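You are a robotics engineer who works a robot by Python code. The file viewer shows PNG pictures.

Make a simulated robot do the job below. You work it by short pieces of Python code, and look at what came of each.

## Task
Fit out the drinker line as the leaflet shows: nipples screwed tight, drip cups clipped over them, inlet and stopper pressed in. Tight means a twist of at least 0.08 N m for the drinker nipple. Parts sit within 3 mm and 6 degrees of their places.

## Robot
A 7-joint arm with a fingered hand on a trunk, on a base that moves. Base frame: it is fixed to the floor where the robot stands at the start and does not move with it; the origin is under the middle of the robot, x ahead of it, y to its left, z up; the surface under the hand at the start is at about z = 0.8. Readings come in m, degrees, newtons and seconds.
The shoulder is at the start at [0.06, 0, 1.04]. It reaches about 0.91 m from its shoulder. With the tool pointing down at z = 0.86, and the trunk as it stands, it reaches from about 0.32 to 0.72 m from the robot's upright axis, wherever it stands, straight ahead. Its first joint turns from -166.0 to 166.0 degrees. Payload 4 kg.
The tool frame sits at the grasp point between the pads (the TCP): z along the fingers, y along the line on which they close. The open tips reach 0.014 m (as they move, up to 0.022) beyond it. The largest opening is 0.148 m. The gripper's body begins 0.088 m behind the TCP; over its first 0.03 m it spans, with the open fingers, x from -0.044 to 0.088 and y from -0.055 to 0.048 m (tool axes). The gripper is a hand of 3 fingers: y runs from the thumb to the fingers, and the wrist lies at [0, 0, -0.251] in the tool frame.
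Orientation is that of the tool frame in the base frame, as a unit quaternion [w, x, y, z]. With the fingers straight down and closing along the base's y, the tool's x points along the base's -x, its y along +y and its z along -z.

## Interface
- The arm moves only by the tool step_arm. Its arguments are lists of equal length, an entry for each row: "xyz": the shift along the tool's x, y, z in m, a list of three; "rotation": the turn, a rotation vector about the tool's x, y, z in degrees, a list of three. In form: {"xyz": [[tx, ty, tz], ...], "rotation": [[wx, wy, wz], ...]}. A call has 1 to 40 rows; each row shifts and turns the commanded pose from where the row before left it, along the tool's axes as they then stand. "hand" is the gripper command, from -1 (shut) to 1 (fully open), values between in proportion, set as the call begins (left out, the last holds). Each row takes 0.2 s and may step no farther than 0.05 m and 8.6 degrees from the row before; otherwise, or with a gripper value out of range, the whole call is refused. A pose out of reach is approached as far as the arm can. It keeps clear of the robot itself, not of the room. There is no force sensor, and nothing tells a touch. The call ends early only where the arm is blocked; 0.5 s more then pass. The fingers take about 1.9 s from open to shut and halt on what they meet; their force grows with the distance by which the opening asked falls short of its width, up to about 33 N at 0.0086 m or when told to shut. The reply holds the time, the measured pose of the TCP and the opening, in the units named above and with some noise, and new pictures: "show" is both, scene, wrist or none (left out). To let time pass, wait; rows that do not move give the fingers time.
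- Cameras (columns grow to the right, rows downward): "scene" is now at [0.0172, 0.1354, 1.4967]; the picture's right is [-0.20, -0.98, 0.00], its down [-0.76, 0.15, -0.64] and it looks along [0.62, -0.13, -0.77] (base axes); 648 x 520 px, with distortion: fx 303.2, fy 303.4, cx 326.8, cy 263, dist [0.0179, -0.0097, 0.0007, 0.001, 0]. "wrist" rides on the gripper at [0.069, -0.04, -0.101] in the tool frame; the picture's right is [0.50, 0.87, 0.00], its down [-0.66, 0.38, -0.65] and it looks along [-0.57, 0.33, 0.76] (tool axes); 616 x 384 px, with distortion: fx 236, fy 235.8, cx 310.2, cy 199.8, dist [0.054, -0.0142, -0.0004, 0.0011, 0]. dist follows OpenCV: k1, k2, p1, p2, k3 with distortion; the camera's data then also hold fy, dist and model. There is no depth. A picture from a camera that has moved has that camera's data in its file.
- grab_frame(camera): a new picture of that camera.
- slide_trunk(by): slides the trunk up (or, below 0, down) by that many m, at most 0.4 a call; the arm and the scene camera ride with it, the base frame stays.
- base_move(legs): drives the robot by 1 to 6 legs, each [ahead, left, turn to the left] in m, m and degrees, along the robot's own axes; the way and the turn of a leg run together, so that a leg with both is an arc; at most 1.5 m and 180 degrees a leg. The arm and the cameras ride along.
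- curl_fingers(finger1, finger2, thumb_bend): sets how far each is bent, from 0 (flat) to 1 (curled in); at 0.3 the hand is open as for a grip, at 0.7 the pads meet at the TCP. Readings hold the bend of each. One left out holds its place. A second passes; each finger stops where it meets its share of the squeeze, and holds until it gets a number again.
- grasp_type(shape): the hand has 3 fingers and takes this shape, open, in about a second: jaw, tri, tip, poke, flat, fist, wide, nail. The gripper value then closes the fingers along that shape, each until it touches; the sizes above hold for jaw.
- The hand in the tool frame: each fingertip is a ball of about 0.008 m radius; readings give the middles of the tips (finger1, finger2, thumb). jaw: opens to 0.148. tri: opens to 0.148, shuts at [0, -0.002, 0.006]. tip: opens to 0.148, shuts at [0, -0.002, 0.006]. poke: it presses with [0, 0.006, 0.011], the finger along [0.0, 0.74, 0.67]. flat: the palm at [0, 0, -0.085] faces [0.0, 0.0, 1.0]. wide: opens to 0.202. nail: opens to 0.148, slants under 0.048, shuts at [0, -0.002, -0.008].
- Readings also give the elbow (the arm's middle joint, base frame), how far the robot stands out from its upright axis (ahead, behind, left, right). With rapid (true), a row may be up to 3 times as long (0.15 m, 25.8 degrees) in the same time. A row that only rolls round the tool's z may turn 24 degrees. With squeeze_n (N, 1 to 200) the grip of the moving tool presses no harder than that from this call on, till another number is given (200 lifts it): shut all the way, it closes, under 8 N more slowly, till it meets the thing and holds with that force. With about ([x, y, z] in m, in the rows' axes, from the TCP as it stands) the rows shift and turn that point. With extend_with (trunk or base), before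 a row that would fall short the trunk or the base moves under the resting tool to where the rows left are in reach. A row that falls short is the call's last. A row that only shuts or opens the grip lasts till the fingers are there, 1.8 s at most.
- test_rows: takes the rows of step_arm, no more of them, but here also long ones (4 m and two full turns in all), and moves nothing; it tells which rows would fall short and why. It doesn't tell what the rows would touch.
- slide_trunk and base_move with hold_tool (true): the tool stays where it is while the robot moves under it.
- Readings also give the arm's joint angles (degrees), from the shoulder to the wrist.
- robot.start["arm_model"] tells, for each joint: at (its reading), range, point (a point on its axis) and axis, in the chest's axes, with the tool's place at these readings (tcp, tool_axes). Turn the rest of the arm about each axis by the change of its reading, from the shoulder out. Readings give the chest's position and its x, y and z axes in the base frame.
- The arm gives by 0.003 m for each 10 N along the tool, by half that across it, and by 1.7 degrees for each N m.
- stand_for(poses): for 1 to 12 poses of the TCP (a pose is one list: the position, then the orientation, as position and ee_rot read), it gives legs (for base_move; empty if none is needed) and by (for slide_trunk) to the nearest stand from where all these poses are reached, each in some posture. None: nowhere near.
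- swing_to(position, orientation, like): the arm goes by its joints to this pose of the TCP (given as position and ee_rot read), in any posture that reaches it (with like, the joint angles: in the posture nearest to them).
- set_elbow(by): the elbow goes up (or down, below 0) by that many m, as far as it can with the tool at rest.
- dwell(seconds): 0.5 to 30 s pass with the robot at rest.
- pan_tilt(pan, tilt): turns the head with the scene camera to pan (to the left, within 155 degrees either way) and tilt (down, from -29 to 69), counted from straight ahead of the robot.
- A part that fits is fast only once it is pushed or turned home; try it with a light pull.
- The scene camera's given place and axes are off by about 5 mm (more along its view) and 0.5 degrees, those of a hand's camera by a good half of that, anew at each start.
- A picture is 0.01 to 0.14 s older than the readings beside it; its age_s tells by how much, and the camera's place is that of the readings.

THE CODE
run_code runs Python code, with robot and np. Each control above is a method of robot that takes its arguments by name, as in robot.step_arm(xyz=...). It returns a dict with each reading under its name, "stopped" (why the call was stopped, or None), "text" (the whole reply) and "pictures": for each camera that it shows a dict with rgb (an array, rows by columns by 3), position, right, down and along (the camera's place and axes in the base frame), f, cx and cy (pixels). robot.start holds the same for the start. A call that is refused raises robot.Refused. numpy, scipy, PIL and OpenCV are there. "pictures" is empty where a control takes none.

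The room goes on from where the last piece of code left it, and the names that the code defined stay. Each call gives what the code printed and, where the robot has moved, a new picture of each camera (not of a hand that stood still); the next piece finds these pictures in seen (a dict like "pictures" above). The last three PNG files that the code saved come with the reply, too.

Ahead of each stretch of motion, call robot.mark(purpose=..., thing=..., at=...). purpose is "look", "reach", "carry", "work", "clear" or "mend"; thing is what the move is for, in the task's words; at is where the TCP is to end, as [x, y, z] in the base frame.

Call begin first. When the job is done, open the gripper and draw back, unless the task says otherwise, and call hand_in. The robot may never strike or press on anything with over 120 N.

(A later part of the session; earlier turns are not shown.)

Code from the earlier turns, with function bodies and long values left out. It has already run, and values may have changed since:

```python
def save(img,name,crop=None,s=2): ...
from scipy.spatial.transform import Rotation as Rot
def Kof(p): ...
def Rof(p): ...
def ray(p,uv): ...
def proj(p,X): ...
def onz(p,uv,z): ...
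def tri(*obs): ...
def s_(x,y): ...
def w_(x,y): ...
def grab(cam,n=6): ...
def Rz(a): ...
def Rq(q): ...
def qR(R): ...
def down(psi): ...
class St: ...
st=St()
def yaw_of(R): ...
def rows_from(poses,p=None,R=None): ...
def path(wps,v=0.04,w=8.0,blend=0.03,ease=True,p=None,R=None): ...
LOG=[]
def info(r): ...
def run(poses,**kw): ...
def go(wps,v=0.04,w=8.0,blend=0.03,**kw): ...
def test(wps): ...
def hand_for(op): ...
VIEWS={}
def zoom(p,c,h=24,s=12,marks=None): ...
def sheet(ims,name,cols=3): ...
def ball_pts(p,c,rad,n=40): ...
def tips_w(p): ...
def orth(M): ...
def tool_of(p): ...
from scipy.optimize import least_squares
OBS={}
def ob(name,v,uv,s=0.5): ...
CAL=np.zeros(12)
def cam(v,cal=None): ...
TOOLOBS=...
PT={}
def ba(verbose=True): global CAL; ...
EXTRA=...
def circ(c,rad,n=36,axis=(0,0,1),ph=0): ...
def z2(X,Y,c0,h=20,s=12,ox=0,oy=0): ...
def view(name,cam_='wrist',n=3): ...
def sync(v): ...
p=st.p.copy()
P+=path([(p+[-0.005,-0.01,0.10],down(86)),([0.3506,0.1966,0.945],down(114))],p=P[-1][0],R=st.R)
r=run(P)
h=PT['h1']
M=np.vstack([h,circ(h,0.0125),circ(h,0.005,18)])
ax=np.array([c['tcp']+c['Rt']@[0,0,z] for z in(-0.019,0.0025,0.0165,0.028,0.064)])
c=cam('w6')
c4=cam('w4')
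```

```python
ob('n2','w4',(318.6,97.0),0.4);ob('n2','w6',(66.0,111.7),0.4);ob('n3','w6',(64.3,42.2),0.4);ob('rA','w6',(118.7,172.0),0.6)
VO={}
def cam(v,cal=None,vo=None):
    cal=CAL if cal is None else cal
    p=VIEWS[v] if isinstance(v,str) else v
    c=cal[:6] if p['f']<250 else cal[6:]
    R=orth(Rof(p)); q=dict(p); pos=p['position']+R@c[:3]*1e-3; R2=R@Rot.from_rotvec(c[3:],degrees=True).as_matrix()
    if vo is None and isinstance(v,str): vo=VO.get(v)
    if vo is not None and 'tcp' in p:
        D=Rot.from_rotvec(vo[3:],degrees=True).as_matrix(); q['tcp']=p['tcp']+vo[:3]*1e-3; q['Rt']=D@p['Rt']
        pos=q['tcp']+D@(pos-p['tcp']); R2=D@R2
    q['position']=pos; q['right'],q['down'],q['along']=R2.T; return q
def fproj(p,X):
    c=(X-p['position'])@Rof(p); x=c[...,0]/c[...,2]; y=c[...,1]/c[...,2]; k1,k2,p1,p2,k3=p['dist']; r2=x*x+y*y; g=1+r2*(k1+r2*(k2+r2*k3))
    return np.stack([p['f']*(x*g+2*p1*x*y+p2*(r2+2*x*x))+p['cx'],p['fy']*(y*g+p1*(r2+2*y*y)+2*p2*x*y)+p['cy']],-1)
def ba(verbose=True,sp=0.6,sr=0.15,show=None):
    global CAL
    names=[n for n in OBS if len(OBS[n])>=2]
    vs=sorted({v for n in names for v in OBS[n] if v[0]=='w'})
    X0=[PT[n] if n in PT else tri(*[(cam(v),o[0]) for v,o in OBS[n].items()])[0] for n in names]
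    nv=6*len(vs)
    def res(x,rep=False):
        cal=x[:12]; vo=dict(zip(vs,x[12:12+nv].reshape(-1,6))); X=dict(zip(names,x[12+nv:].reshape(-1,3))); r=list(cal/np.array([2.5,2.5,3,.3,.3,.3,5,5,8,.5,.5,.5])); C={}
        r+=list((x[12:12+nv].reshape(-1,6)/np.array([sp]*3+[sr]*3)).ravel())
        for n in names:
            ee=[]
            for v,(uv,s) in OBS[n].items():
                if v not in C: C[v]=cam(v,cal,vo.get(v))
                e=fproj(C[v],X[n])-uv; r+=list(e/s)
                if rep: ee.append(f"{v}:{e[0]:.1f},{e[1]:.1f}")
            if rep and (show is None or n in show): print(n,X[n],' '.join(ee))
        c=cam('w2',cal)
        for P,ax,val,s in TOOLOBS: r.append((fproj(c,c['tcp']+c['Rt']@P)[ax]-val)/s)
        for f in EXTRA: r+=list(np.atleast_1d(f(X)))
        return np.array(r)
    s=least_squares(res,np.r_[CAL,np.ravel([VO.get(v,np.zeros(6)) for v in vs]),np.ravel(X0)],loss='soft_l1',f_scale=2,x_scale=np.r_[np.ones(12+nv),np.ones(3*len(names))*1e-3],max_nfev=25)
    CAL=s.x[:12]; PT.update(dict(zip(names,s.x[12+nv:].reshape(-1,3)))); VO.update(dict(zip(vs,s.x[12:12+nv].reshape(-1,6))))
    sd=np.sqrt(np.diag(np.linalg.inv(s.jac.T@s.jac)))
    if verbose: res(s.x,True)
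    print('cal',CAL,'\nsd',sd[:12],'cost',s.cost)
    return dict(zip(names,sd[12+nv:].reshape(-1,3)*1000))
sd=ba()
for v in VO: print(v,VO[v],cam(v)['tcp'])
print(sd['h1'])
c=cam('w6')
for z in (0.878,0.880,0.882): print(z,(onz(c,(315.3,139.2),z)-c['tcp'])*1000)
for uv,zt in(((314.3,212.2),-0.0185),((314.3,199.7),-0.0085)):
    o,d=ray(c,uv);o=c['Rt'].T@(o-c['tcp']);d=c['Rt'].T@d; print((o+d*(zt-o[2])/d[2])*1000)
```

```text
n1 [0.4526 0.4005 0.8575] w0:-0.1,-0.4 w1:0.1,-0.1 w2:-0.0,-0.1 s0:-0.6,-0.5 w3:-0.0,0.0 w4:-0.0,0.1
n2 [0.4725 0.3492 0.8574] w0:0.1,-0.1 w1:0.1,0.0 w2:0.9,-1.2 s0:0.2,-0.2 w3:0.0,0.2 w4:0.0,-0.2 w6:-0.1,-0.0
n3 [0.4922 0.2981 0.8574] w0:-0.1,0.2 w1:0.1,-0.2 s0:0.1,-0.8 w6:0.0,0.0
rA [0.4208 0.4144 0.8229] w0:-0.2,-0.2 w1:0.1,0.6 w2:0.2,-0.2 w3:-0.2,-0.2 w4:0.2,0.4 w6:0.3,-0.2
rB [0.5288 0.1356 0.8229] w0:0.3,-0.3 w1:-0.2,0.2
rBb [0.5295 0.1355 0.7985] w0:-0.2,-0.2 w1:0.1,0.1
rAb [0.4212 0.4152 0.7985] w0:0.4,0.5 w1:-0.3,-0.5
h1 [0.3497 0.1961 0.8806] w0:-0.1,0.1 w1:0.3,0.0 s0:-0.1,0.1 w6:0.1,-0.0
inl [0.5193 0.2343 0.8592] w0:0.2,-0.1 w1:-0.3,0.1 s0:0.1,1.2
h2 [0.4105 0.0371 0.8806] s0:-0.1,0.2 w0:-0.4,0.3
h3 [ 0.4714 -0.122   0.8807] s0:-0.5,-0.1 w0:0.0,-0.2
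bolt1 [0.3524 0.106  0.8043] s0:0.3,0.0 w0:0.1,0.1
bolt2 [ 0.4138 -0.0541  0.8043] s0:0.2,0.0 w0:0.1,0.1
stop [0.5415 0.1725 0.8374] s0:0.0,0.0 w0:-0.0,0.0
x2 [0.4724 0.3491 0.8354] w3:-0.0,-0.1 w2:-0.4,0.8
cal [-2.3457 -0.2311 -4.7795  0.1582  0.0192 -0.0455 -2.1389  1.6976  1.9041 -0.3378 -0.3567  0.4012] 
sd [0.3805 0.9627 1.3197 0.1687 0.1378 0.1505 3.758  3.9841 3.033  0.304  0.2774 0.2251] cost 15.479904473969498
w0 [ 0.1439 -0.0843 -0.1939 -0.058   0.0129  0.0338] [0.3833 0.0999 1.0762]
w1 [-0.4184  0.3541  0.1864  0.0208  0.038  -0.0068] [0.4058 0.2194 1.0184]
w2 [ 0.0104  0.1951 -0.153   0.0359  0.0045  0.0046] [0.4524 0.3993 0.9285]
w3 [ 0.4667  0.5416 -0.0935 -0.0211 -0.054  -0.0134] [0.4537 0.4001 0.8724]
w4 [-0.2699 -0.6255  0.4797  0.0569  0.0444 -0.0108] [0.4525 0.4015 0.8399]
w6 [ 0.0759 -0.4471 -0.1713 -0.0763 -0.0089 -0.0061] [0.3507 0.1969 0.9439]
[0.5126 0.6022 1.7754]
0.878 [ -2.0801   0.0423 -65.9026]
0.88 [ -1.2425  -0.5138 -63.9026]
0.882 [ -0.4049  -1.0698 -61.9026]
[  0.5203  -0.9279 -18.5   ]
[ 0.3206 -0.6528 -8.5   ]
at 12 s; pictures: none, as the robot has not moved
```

```python
st.p=cam('w6')['tcp'].copy(); st.R=Rot.from_rotvec([0.3,0,0],degrees=True).as_matrix()@st.R
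r=go([([0.3494,0.1961,0.909],down(114))],v=0.015)
```

```text
t=12.7 p=[0.3516 0.1973 0.9081] d=[ 2.2  1.2 -0.9] yaw=113.8 er=[ 0.1  -0.06 -0.17] op=0.0163 j=[-5.4, 12.3, 31.5, 124.8, -9.0, 45.0, -161.3] stop=None
at 13 s; pictures: scene, wrist
```

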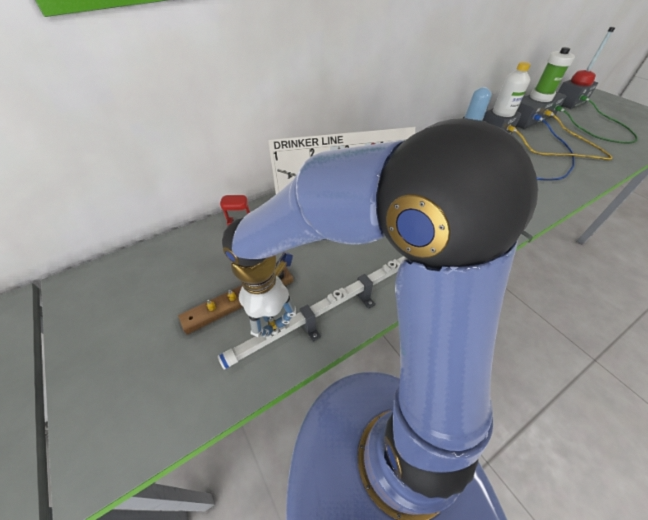

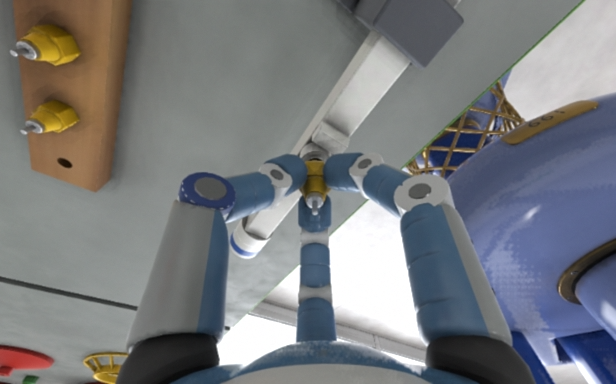

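```python
def ringview(v,h,hw=40,s=10):
    c=cam(v); a=c['tcp']+c['Rt'][:,2]*(h[2]-c['tcp'][2])/c['Rt'][2,2]
    return zoom(c,(314,168),hw,s,proj(c,circ(a,0.0106,48)))
view('w7')
sheet([ringview('w7',PT['h1']),zoom(grab('scene'),(272,325),20,20)],'z.png',2)
```

```text
w7 tcp [0.35   0.1972 0.9089] d [ 0.56  1.12 -0.14] yaw 113.93 er [ 0.01 -0.1  -0.07]
at 13 s; pictures: z.png
```

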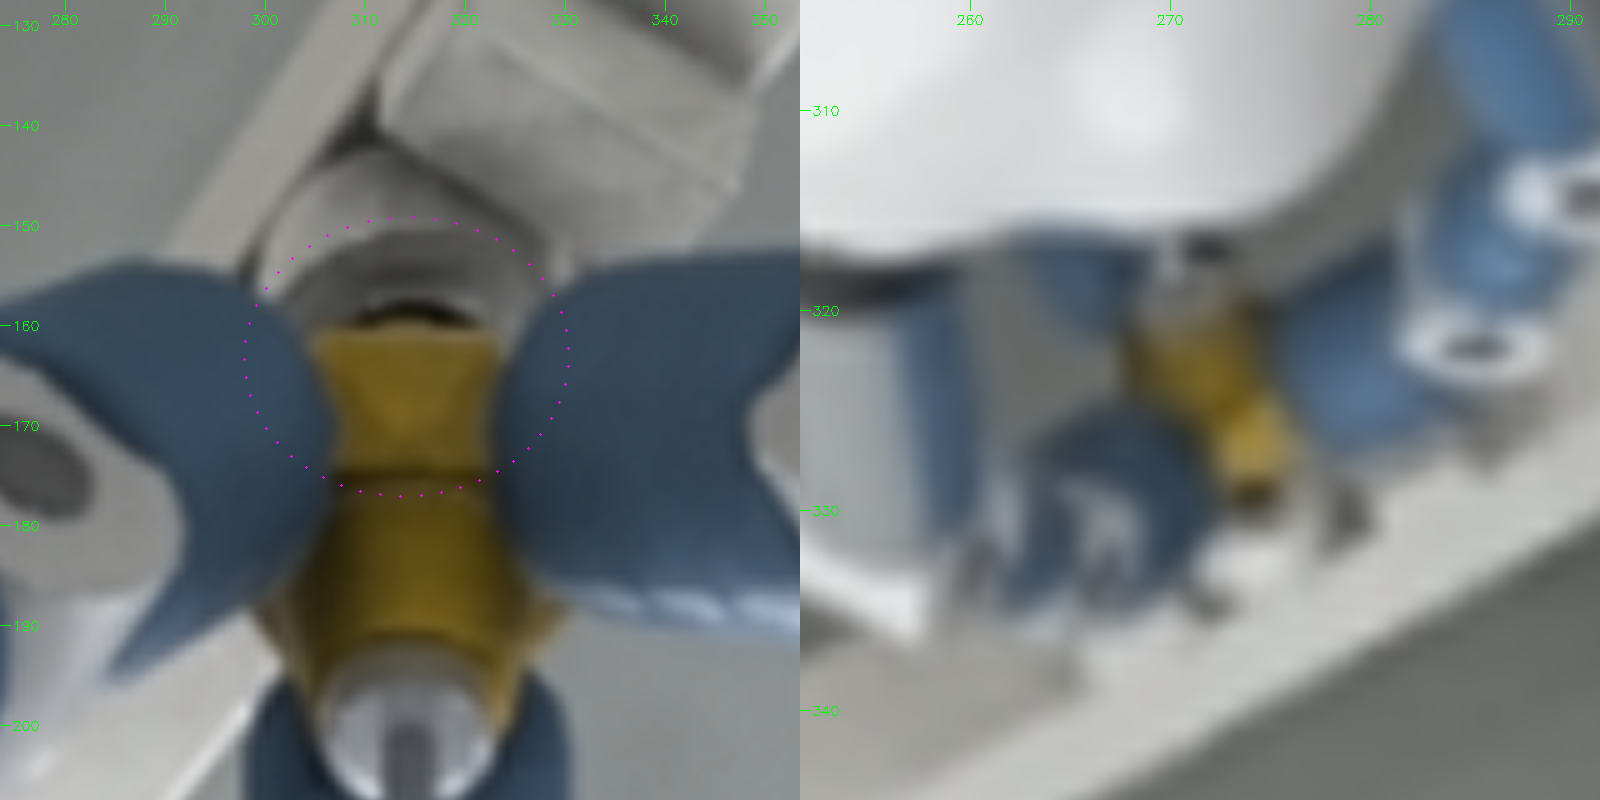

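```python
r=go([([0.3490,0.1962,0.903],down(114))],v=0.003)
```

```text
t=13.6 p=[0.3503 0.1975 0.9038] d=[1.3 1.3 0.8] yaw=113.8 er=[ 0.1  -0.06 -0.17] op=0.0161 j=[-5.7, 12.8, 31.3, 125.2, -9.6, 44.2, -160.7] stop=None
at 14 s; pictures: scene, wrist
```

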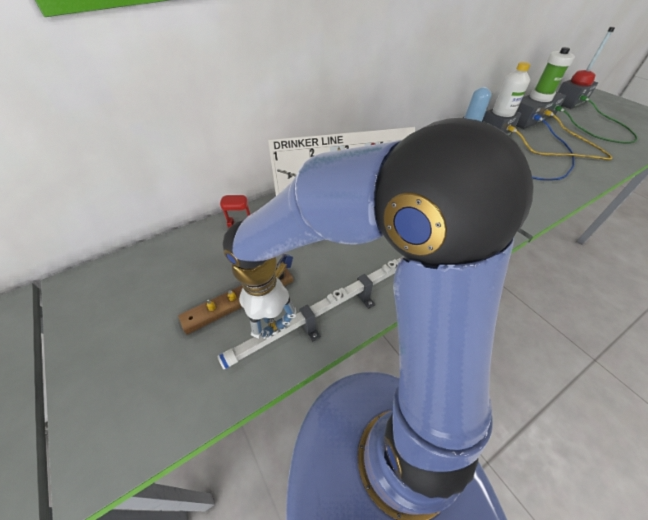

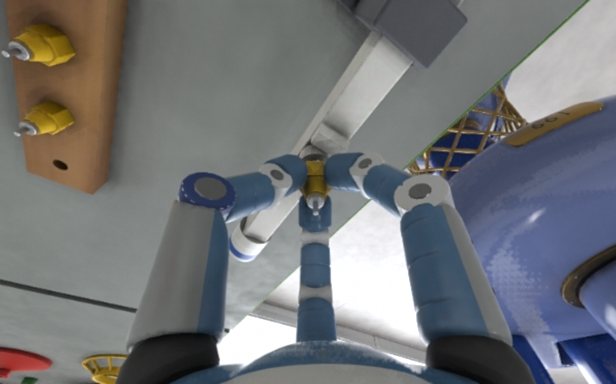

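```python
view('w8');print(st.last['fingertips'])
sheet([ringview('w7',PT['h1']),ringview('w8',PT['h1']),zoom(VIEWS['w7'],(314,200),20,20),zoom(VIEWS['w8'],(314,200),20,20)],'z.png',2)
```

```text
w8 tcp [0.3497 0.1962 0.9052] d [ 0.7  -0.04  2.18] yaw 113.93 er [ 0.03 -0.18 -0.07]
[[0.0124, 0.0072, 0.0053], [-0.0129, 0.0076, 0.0047], [-0.0003, -0.0145, 0.0046]]
at 14 s; pictures: z.png
```

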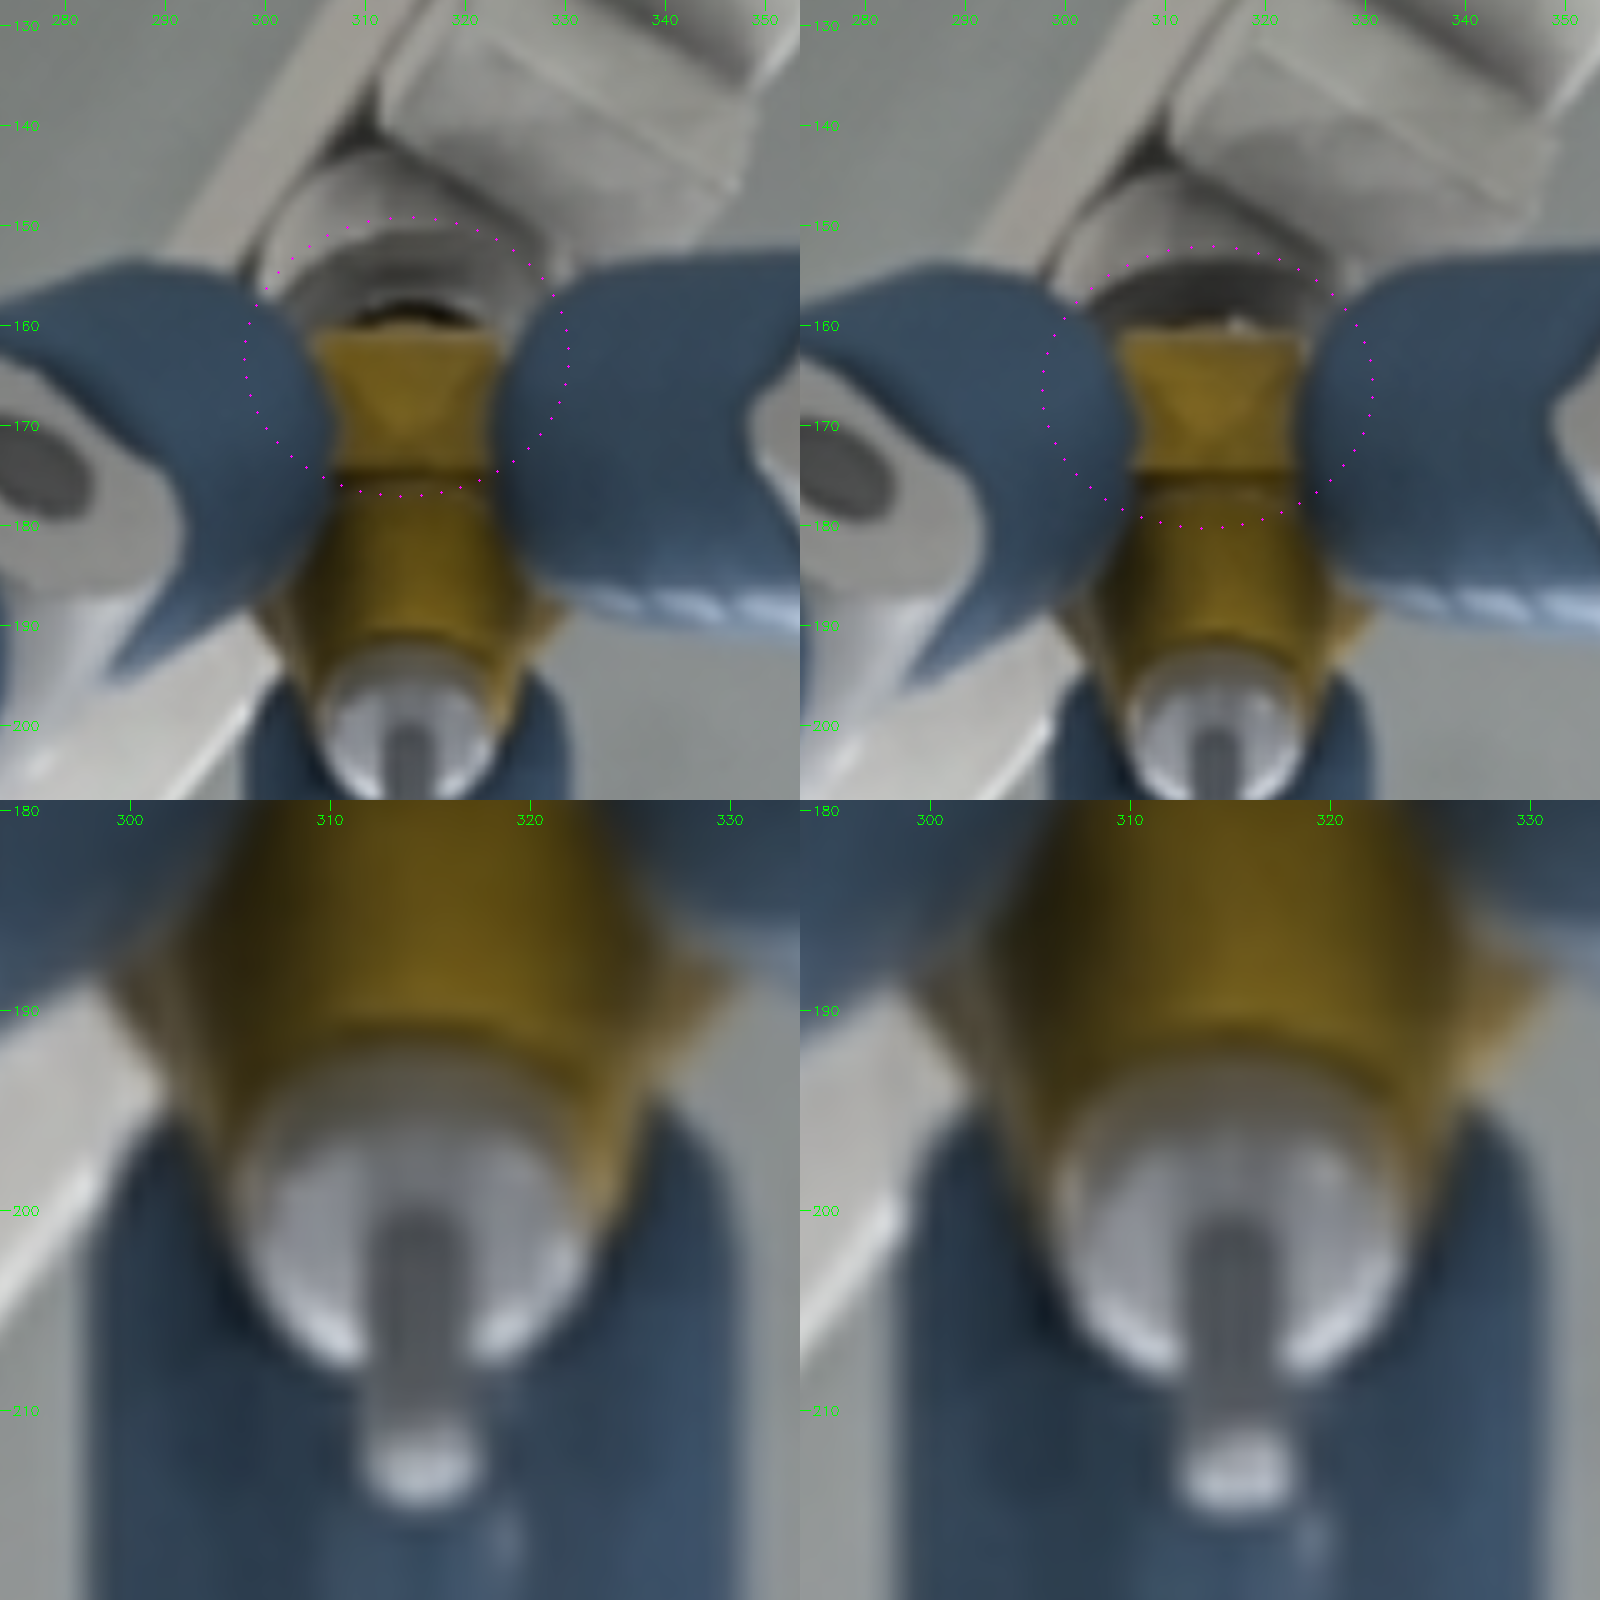

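```python
robot.mark(purpose='work',thing='drinker nipple',at=[0.349,0.1962,0.897])
def screw(deg,dz=0.,step=20,**kw):
    """clockwise (seen from above) by deg, sinking dz in all"""
    X=[];W=[];left=deg
    nz=int(np.ceil(abs(dz)/0.001)) if dz else 0
    n=int(np.ceil(max(abs(deg)-8*nz,0)/step)); a=(deg-np.sign(deg)*8*nz)/n if n else 0
    seq=['r']*n
    for i in range(nz): seq.insert(int(round((i+0.5)*len(seq)/nz)),'z')
    for s in seq:
        if s=='r': X.append([0,0,0]);W.append([0,0,float(a)])
        else: X.append([0,0,dz/nz]);W.append([0,0,float(np.sign(deg)*8 if n else deg/nz)])
    r=robot.step_arm(xyz=X,rotation=W,**kw)
    st.p=st.p+st.R[:,2]*dz; st.R=st.R@Rz(deg); st.last=r; LOG.append(r); info(r); print(r['fingertips'],r['bend'])
    if r['stopped']: print(r['text'])
    return r
r=screw(120)
```

```text
t=15.4 p=[0.3506 0.1976 0.9035] d=[1.6 1.4 0.5] yaw=-6.0 er=[ 0.1  -0.35  0.04] op=0.0162 j=[-21.3, 11.3, 14.1, 125.4, -4.0, 43.4, -46.1] stop=None
[[0.0124, 0.0072, 0.0053], [-0.0121, 0.0065, 0.0053], [-0.0003, -0.0145, 0.0046]] [0.68, 0.68, 0.65]
at 15 s; pictures: scene, wrist
```

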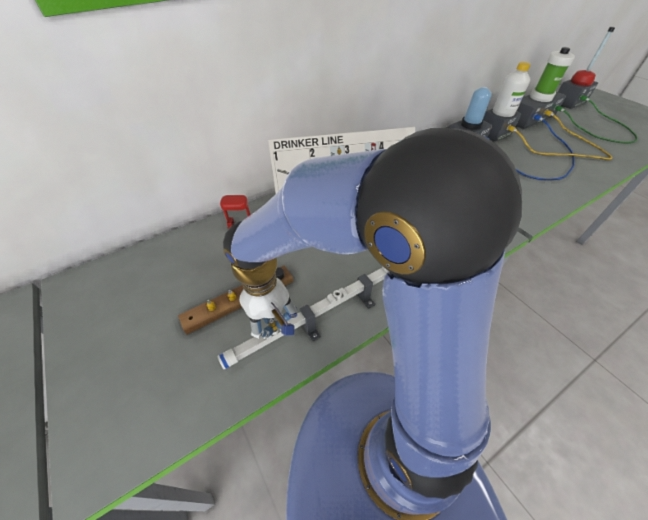

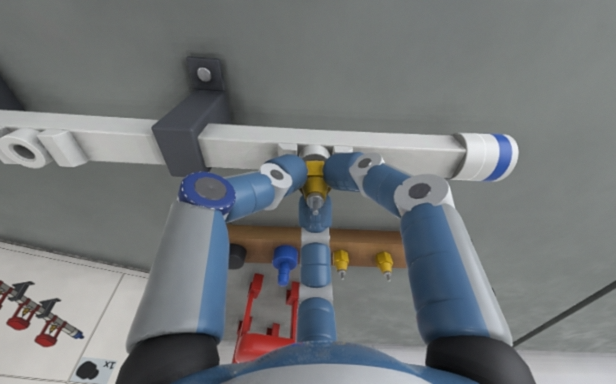

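```python
view('w9')
sheet([ringview('w8',PT['h1'],50,8),ringview('w9',PT['h1'],50,8)],'z.png',2)
```

```text
w9 tcp [0.3503 0.1961 0.9044] d [ 1.25 -0.15  1.37] yaw -5.94 er [ 0.13 -0.26  0.06]
at 15 s; pictures: z.png
```

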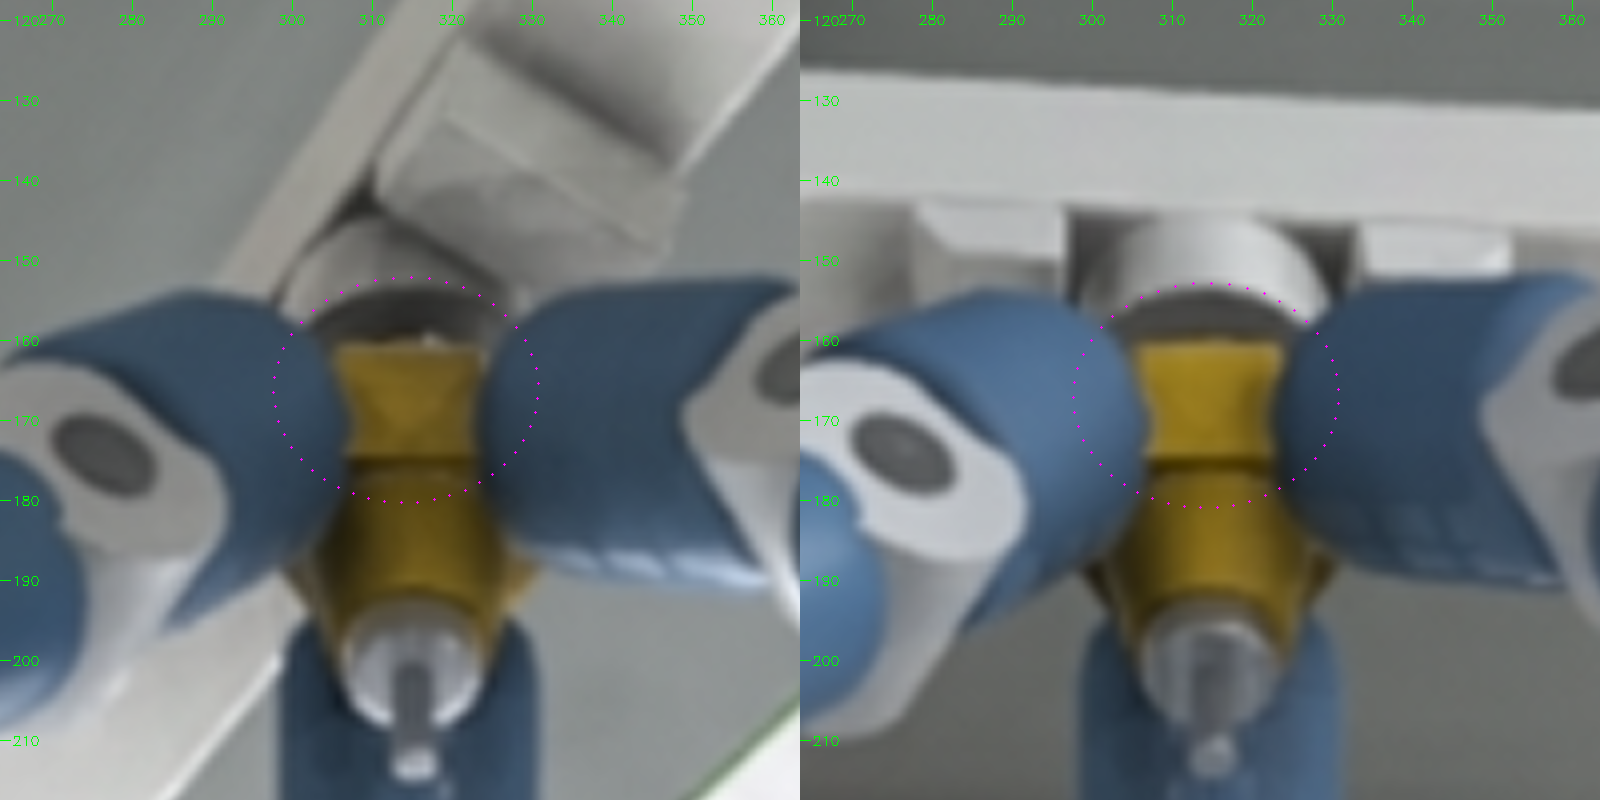

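```python
r=screw(210,0.001)
```

```text
t=18.3 p=[0.3491 0.1963 0.9041] d=[0.1 0.1 2.1] yaw=144.1 er=[-0.07  0.14  0.11] op=0.0163 j=[-46.7, 11.6, -13.7, 125.1, 3.9, 43.8, 156.4] stop=None
[[0.0124, 0.0072, 0.0053], [-0.0113, 0.0062, 0.0044], [-0.0003, -0.0145, 0.0046]] [0.68, 0.67, 0.66]
at 18 s; pictures: scene, wrist
```

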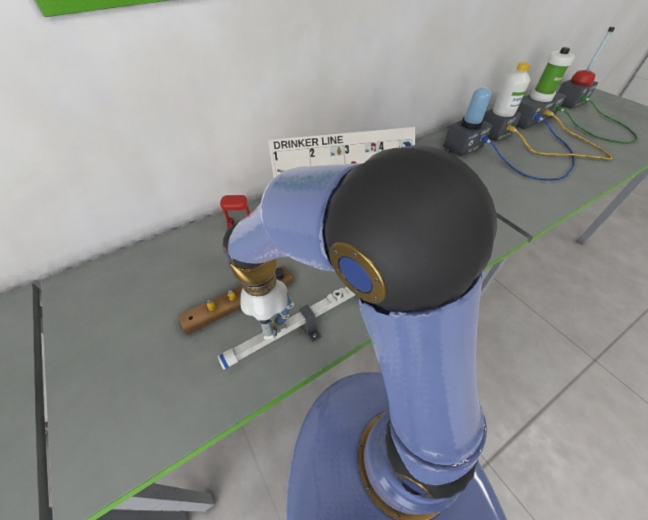

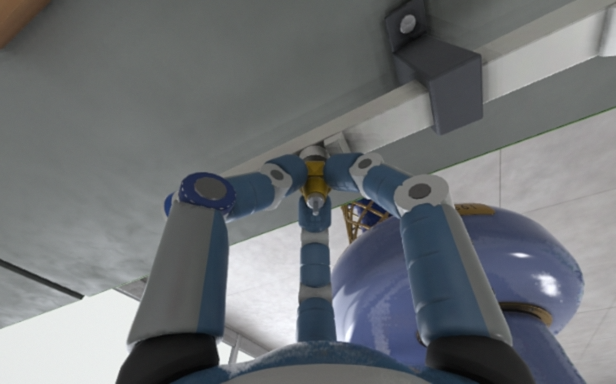

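```python
view('w10');print(st.last['text'])
sheet([ringview('w8',PT['h1'],50,8),ringview('w10',PT['h1'],50,8)],'z.png',2)
```

```text
w10 tcp [0.3497 0.196  0.9035] d [ 0.71 -0.17  1.51] yaw 144.04 er [-0.05 -0.11  0.04]
clock: 18.3
position: [0.3491, 0.1963, 0.9041]
ee_rot: [0.001, 0.951, -0.308, -0.001]
opening: 0.0163
shape: jaw
bend: [0.68, 0.67, 0.66]
fingertips: [[0.0124, 0.0072, 0.0053], [-0.0113, 0.0062, 0.0044], [-0.0003, -0.0145, 0.0046]]
joint angles: [-46.7, 11.6, -13.7, 125.1, 3.9, 43.8, 156.4]
elbow: [0.1371, 0.0695, 1.3657]
joints allow a turn about the tool's z of: [20.0, -360.0]
trunk travel left (down, up): [-0.475, 0.115]
robot x, y, heading: [0.0016, -0.0029, -0.1]
stands out: [0.459, 0.285, 0.323, 0.261]
chest position: [-0.0001, -0.0007, 1.0402]
chest axes: [[1.0, 0.0, 0.0002], [0.0, 1.0, 0.0002], [-0.0002, -0.0002, 1.0]]
head pan, tilt: [-11.5, 50.5]
at 18 s; pictures: z.png
```

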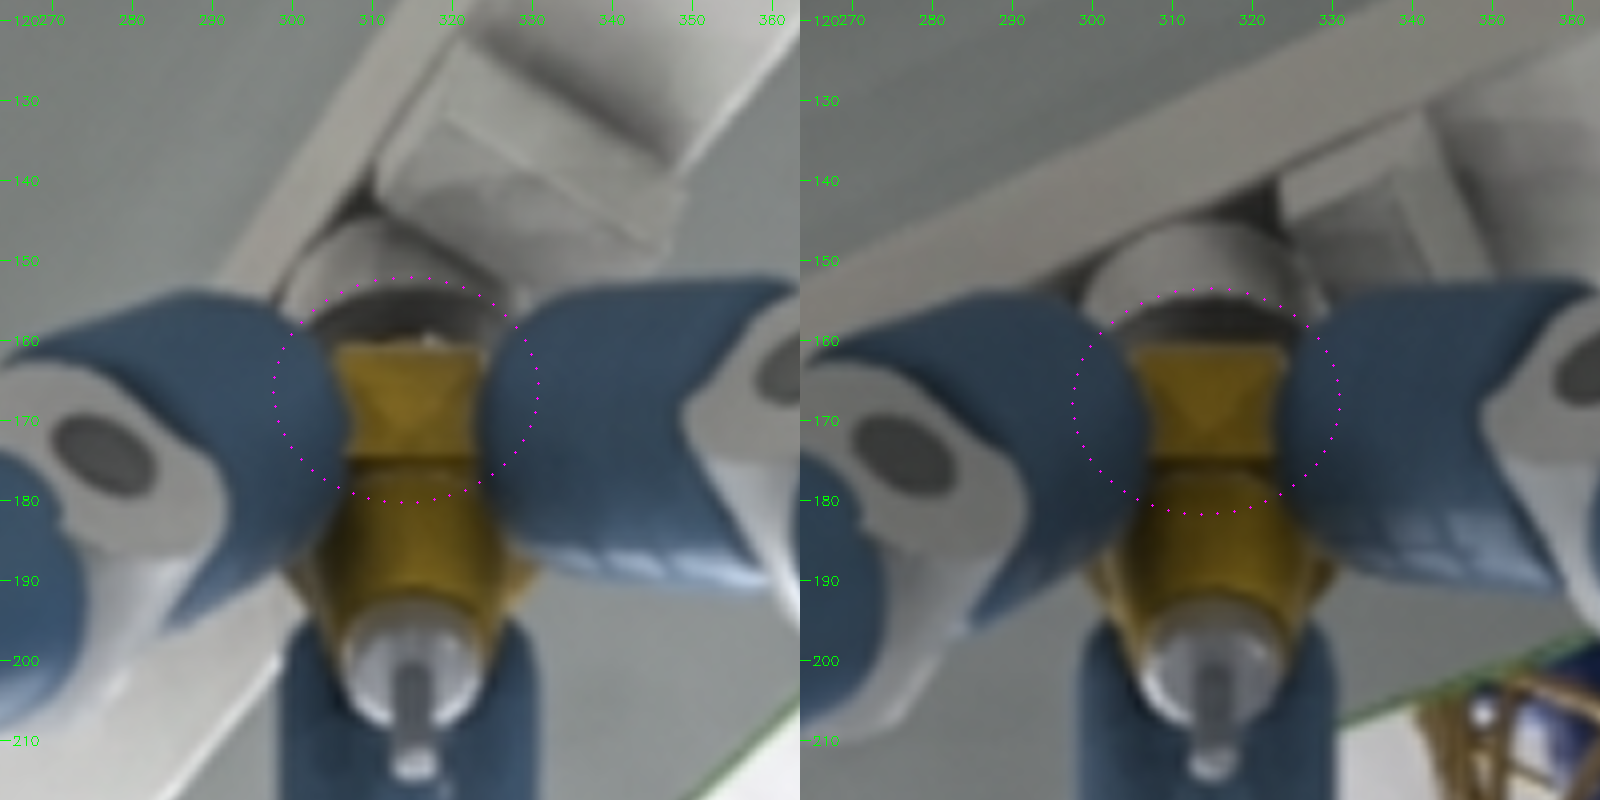

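```python
r=run([(st.p+[0,0,0.002],st.R),(st.p+[0,0,0.004],st.R)])
view('w11')
sheet([ringview('w10',PT['h1'],50,8),ringview('w11',PT['h1'],50,8)],'z.png',2)
```

```text
t=18.9 p=[0.3512 0.197  0.9034] d=[ 2.2  0.8 -2.6] yaw=144.1 er=[-0.07  0.14  0.11] op=0.0161 j=[-46.7, 11.5, -13.7, 125.0, 3.8, 44.0, 156.5] stop=None
w11 tcp [0.3496 0.1961 0.9041] d [ 0.6  -0.14 -1.92] yaw 144.07 er [-0.12 -0.05  0.07]
at 19 s; pictures: scene, wrist, z.png
```

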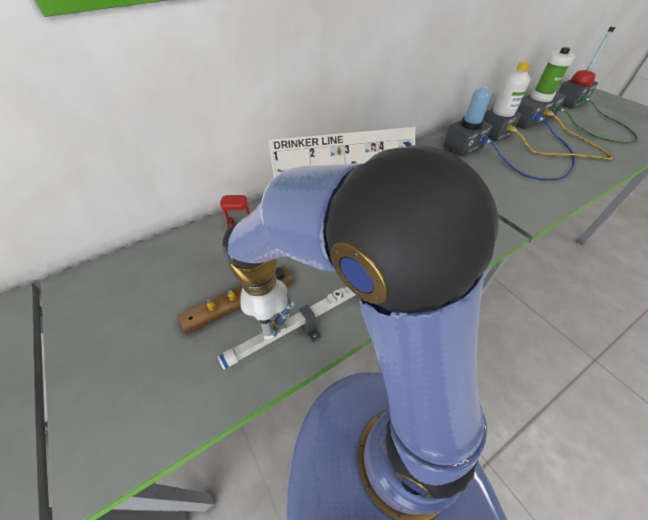

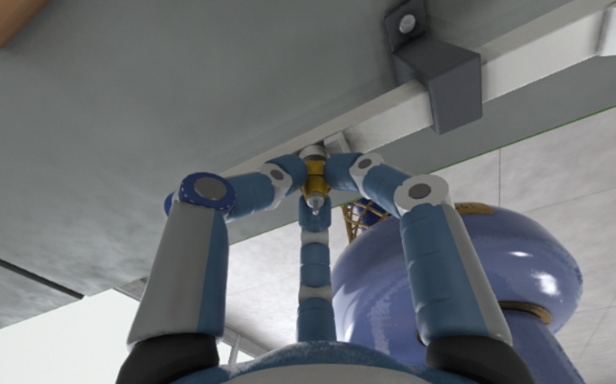

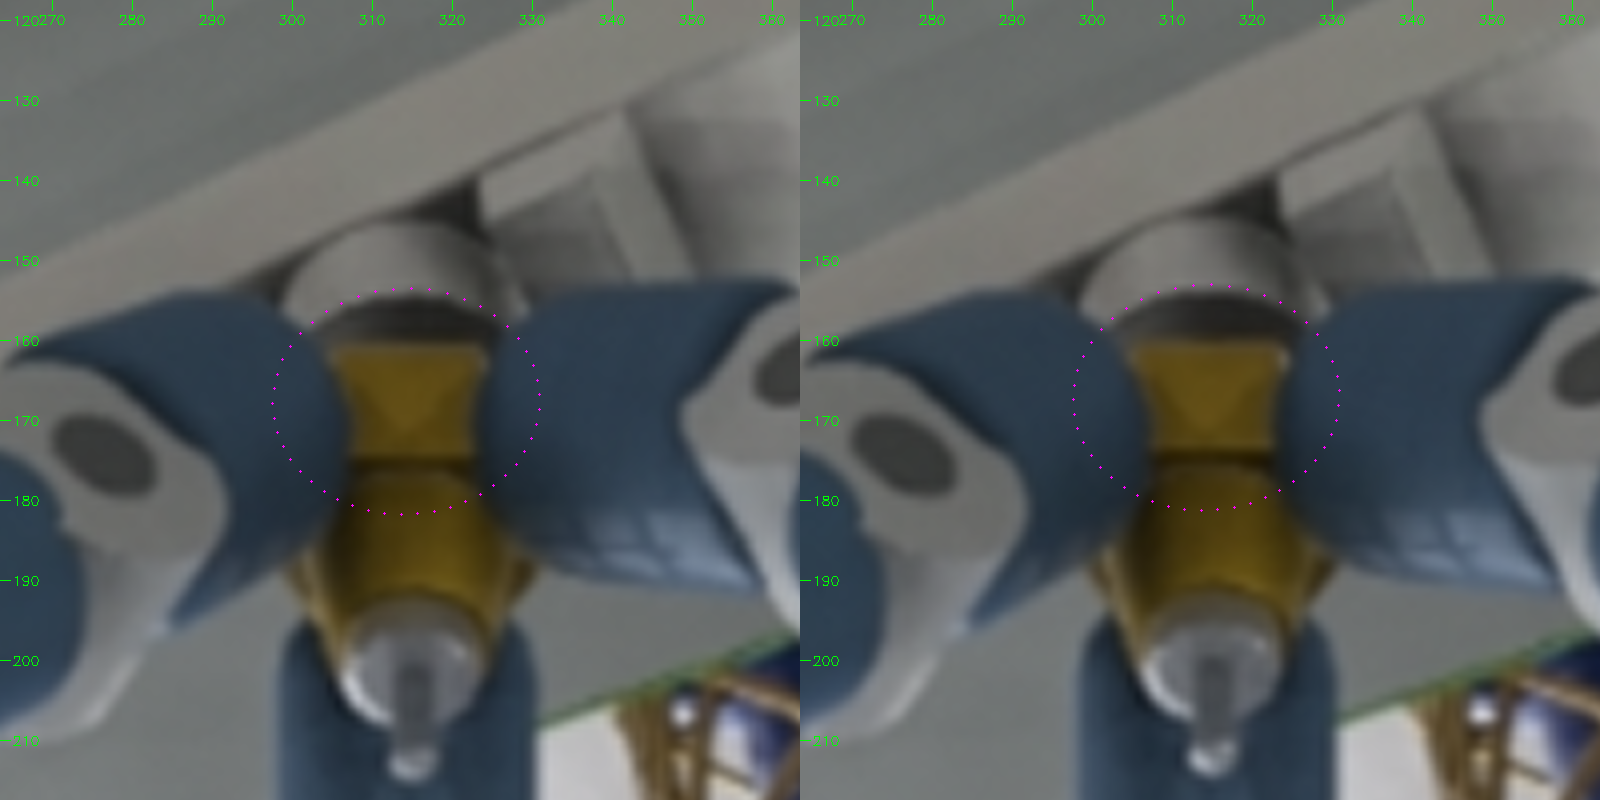

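```python
r=robot.test_rows(xyz=[[0,0,0]]*30,rotation=[[0,0,-24]]*15+[[0,0,24]]*15);print(r['text'])
```

```text
every row is in reach
fingertips at the last pose, as now bent (base frame): [[0.356, 0.185, 0.901], [0.336, 0.199, 0.901], [0.358, 0.209, 0.901]]
at 19 s; pictures: scene, wrist
```

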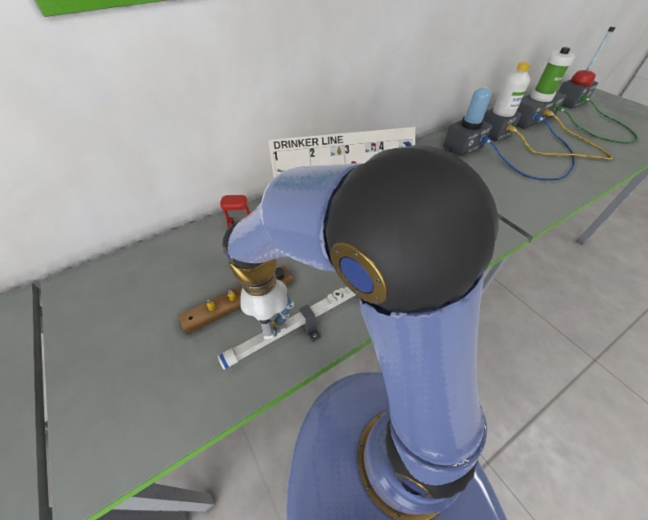

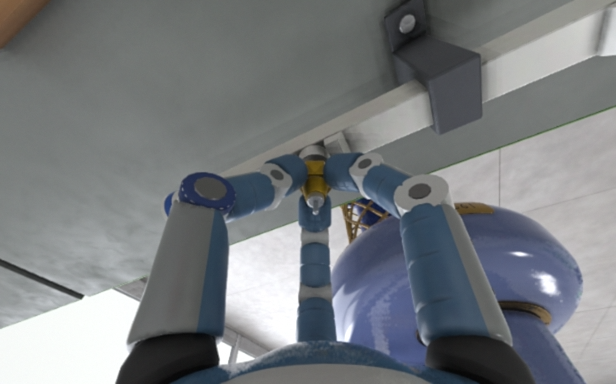

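```python
def rewind(deg,dz=0.,op=0.034,dxy=(0,0)):
    n=int(np.ceil(deg/24))
    sh=st.R.T@np.array([dxy[0],dxy[1],-dz])
    X=[sh.tolist(),[0,0,0],[0,0,0]]+[[0,0,0]]*n; W=[[0,0,0]]*3+[[0,0,-deg/n]]*n
    r=robot.step_arm(xyz=X,rotation=W,hand=hand_for(op))
    st.p=st.p+st.R@sh; st.R=st.R@Rz(-deg); st.last=r; LOG.append(r); info(r)
    if r['stopped']: print(r['text'])
    return r
r=rewind(300,0.0025)
```

```text
t=22.6 p=[0.3505 0.1961 0.9035] d=[ 1.5 -0.1  0. ] yaw=84.2 er=[-0.07  0.25  0.16] op=0.034 j=[-10.1, 12.5, 26.4, 124.9, -7.7, 44.4, -132.6] stop=None
at 23 s; pictures: scene, wrist
```

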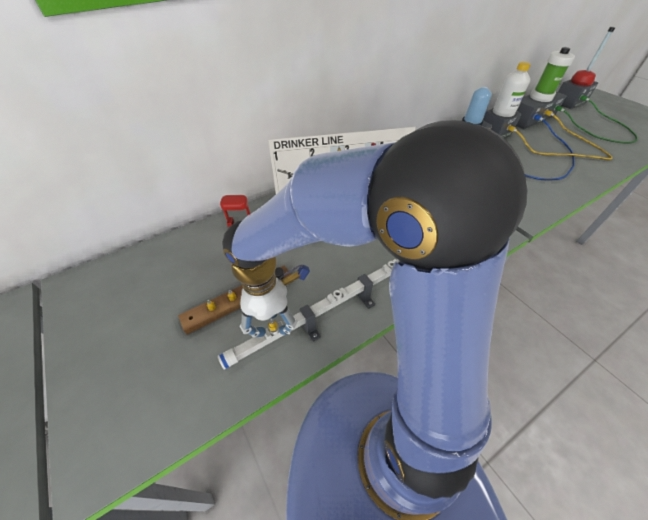

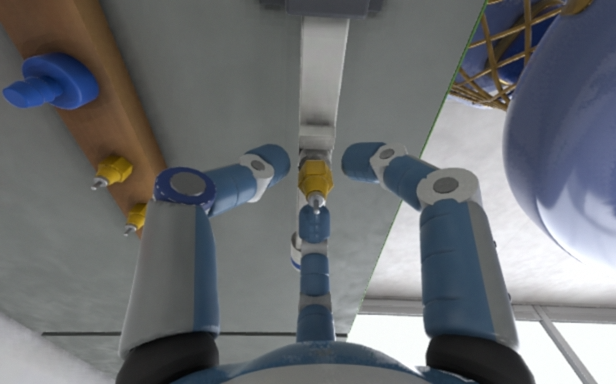

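```python
view('w12')
sheet([zoom(VIEWS['w4'],(314,180),45,9),zoom(VIEWS['w12'],(314,180),45,9)],'z.png',2)
```

```text
w12 tcp [0.349  0.1965 0.9038] d [0.02 0.3  0.31] yaw 84.13 er [0.02 0.21 0.13]
at 23 s; pictures: z.png
```

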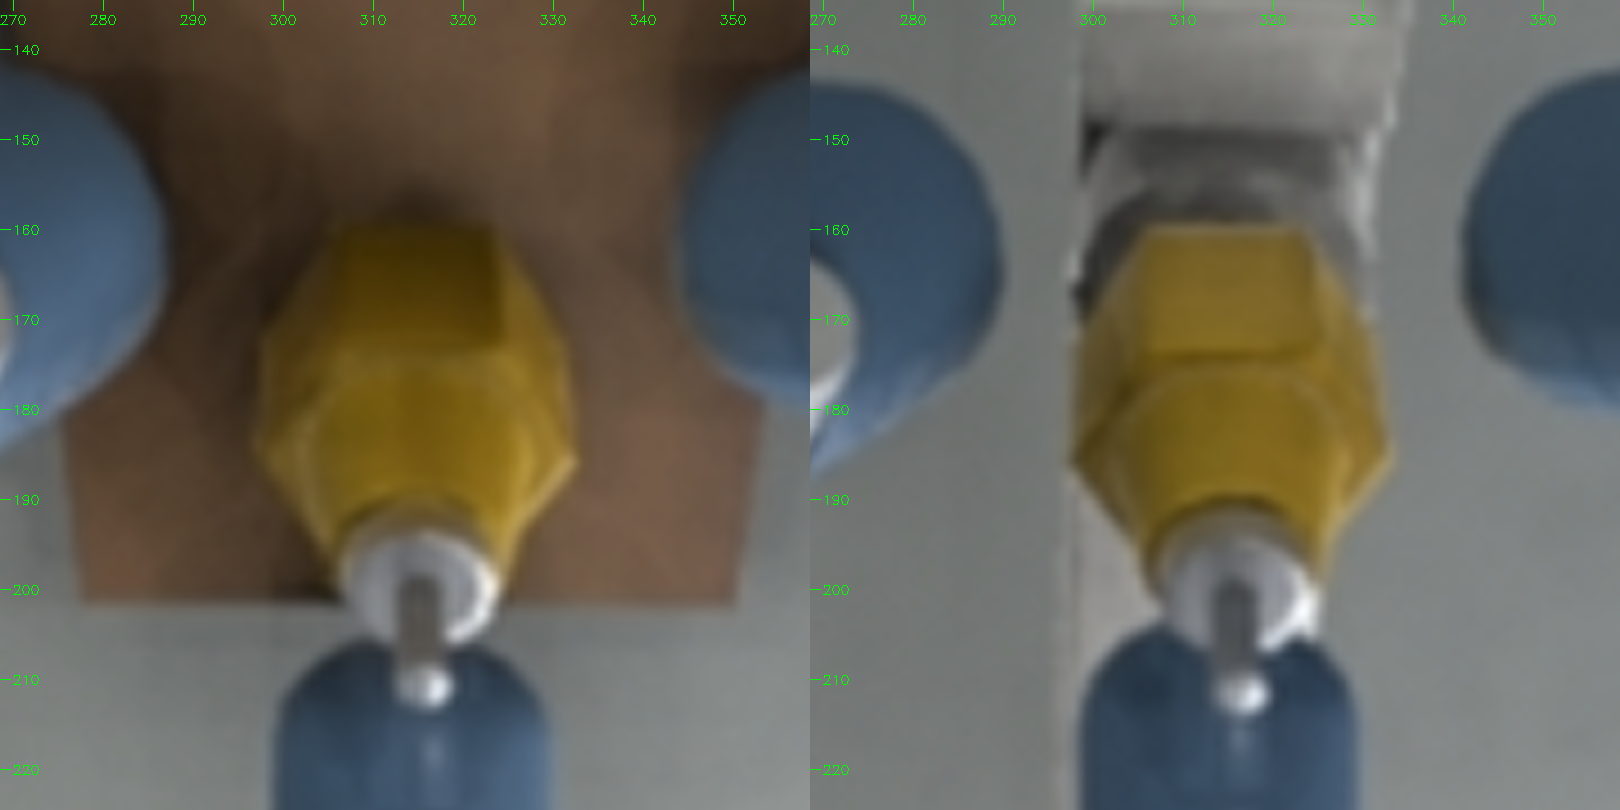

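```python
def grip(n=20):
    r=run([(st.p,st.R)],hand=-1,squeeze_n=n); print(r['fingertips']); return r
grip(20)
view('w13')
screw(150,0.001)
view('w14')
sheet([zoom(VIEWS[v],(314,180),45,9) for v in('w13','w14')],'z.png',2)
```

```text
t=25.0 p=[0.3504 0.1966 0.9023] d=[ 1.4  0.4 -1.2] yaw=83.8 er=[-0.08  0.09 -0.16] op=0.013 j=[-10.2, 12.5, 26.3, 125.1, -7.8, 44.1, -132.2] stop=None
[[0.0131, 0.0073, 0.0048], [-0.012, 0.0058, 0.005], [-0.0005, -0.0139, 0.006]]
w13 tcp [0.3493 0.1963 0.9032] d [ 0.3   0.1  -0.28] yaw 83.77 er [-0.1   0.15 -0.23]
t=27.4 p=[0.3496 0.1957 0.9018] d=[ 0.6 -0.5 -0.7] yaw=-66.1 er=[-0.19  0.12 -0.08] op=0.013 j=[-28.7, 11.4, 6.0, 125.2, -1.9, 43.6, 11.9] stop=None
[[0.0119, 0.0077, 0.0048], [-0.012, 0.0058, 0.005], [-0.0004, -0.0128, 0.0057]] [0.67, 0.67, 0.67]
w14 tcp [0.3506 0.1948 0.9021] d [ 1.62 -1.4  -0.37] yaw -65.99 er [-0.22  0.09  0.01]
at 27 s; pictures: scene, wrist, z.png
```

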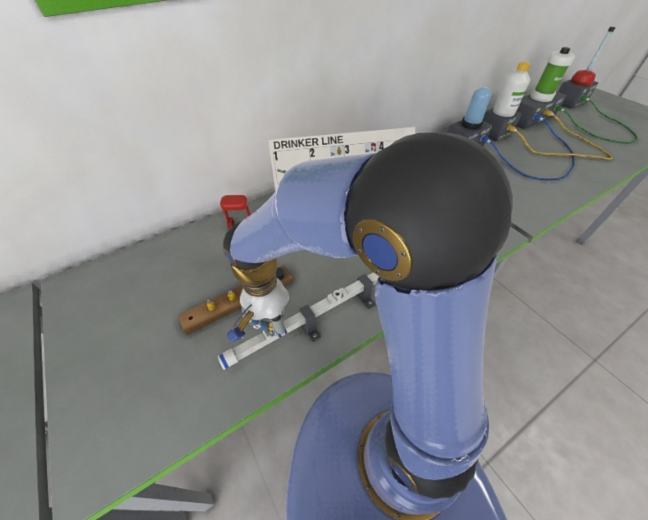

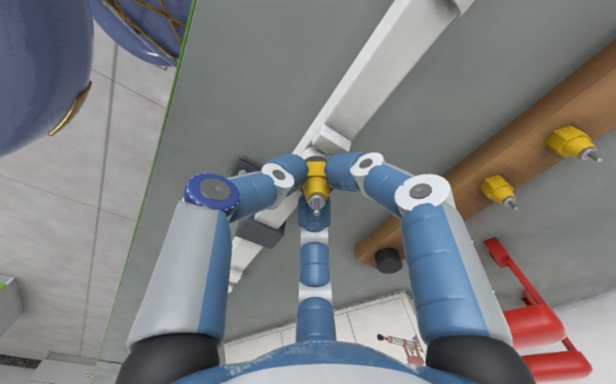

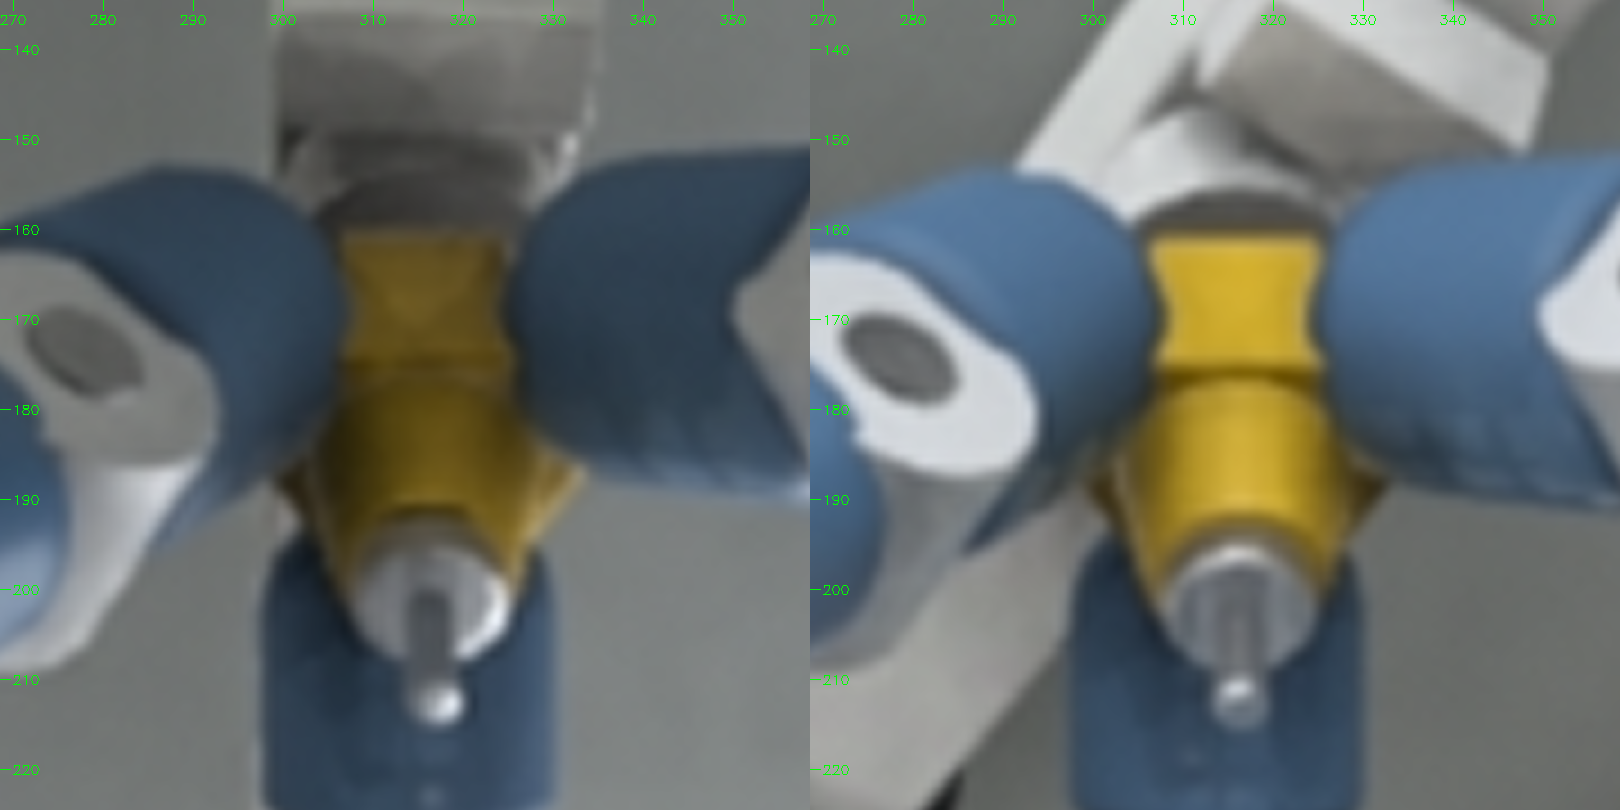

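```python
screw(150,0.001)
view('w15')
sheet([zoom(VIEWS[v],(314,180),45,9) for v in('w10','w15')],'z.png',2)
```

```text
t=29.8 p=[0.3493 0.1973 0.9025] d=[0.3 1.1 1. ] yaw=144.0 er=[ 0.07  0.22 -0.  ] op=0.0129 j=[-46.6, 11.8, -13.6, 125.3, 4.3, 43.4, 156.1] stop=None
[[0.0131, 0.0065, 0.005], [-0.012, 0.0058, 0.005], [-0.0004, -0.0128, 0.0057]] [0.67, 0.68, 0.67]
w15 tcp [0.3491 0.1961 0.9019] d [ 0.1  -0.06  0.4 ] yaw 143.96 er [ 0.24  0.08 -0.04]
at 30 s; pictures: scene, wrist, z.png
```

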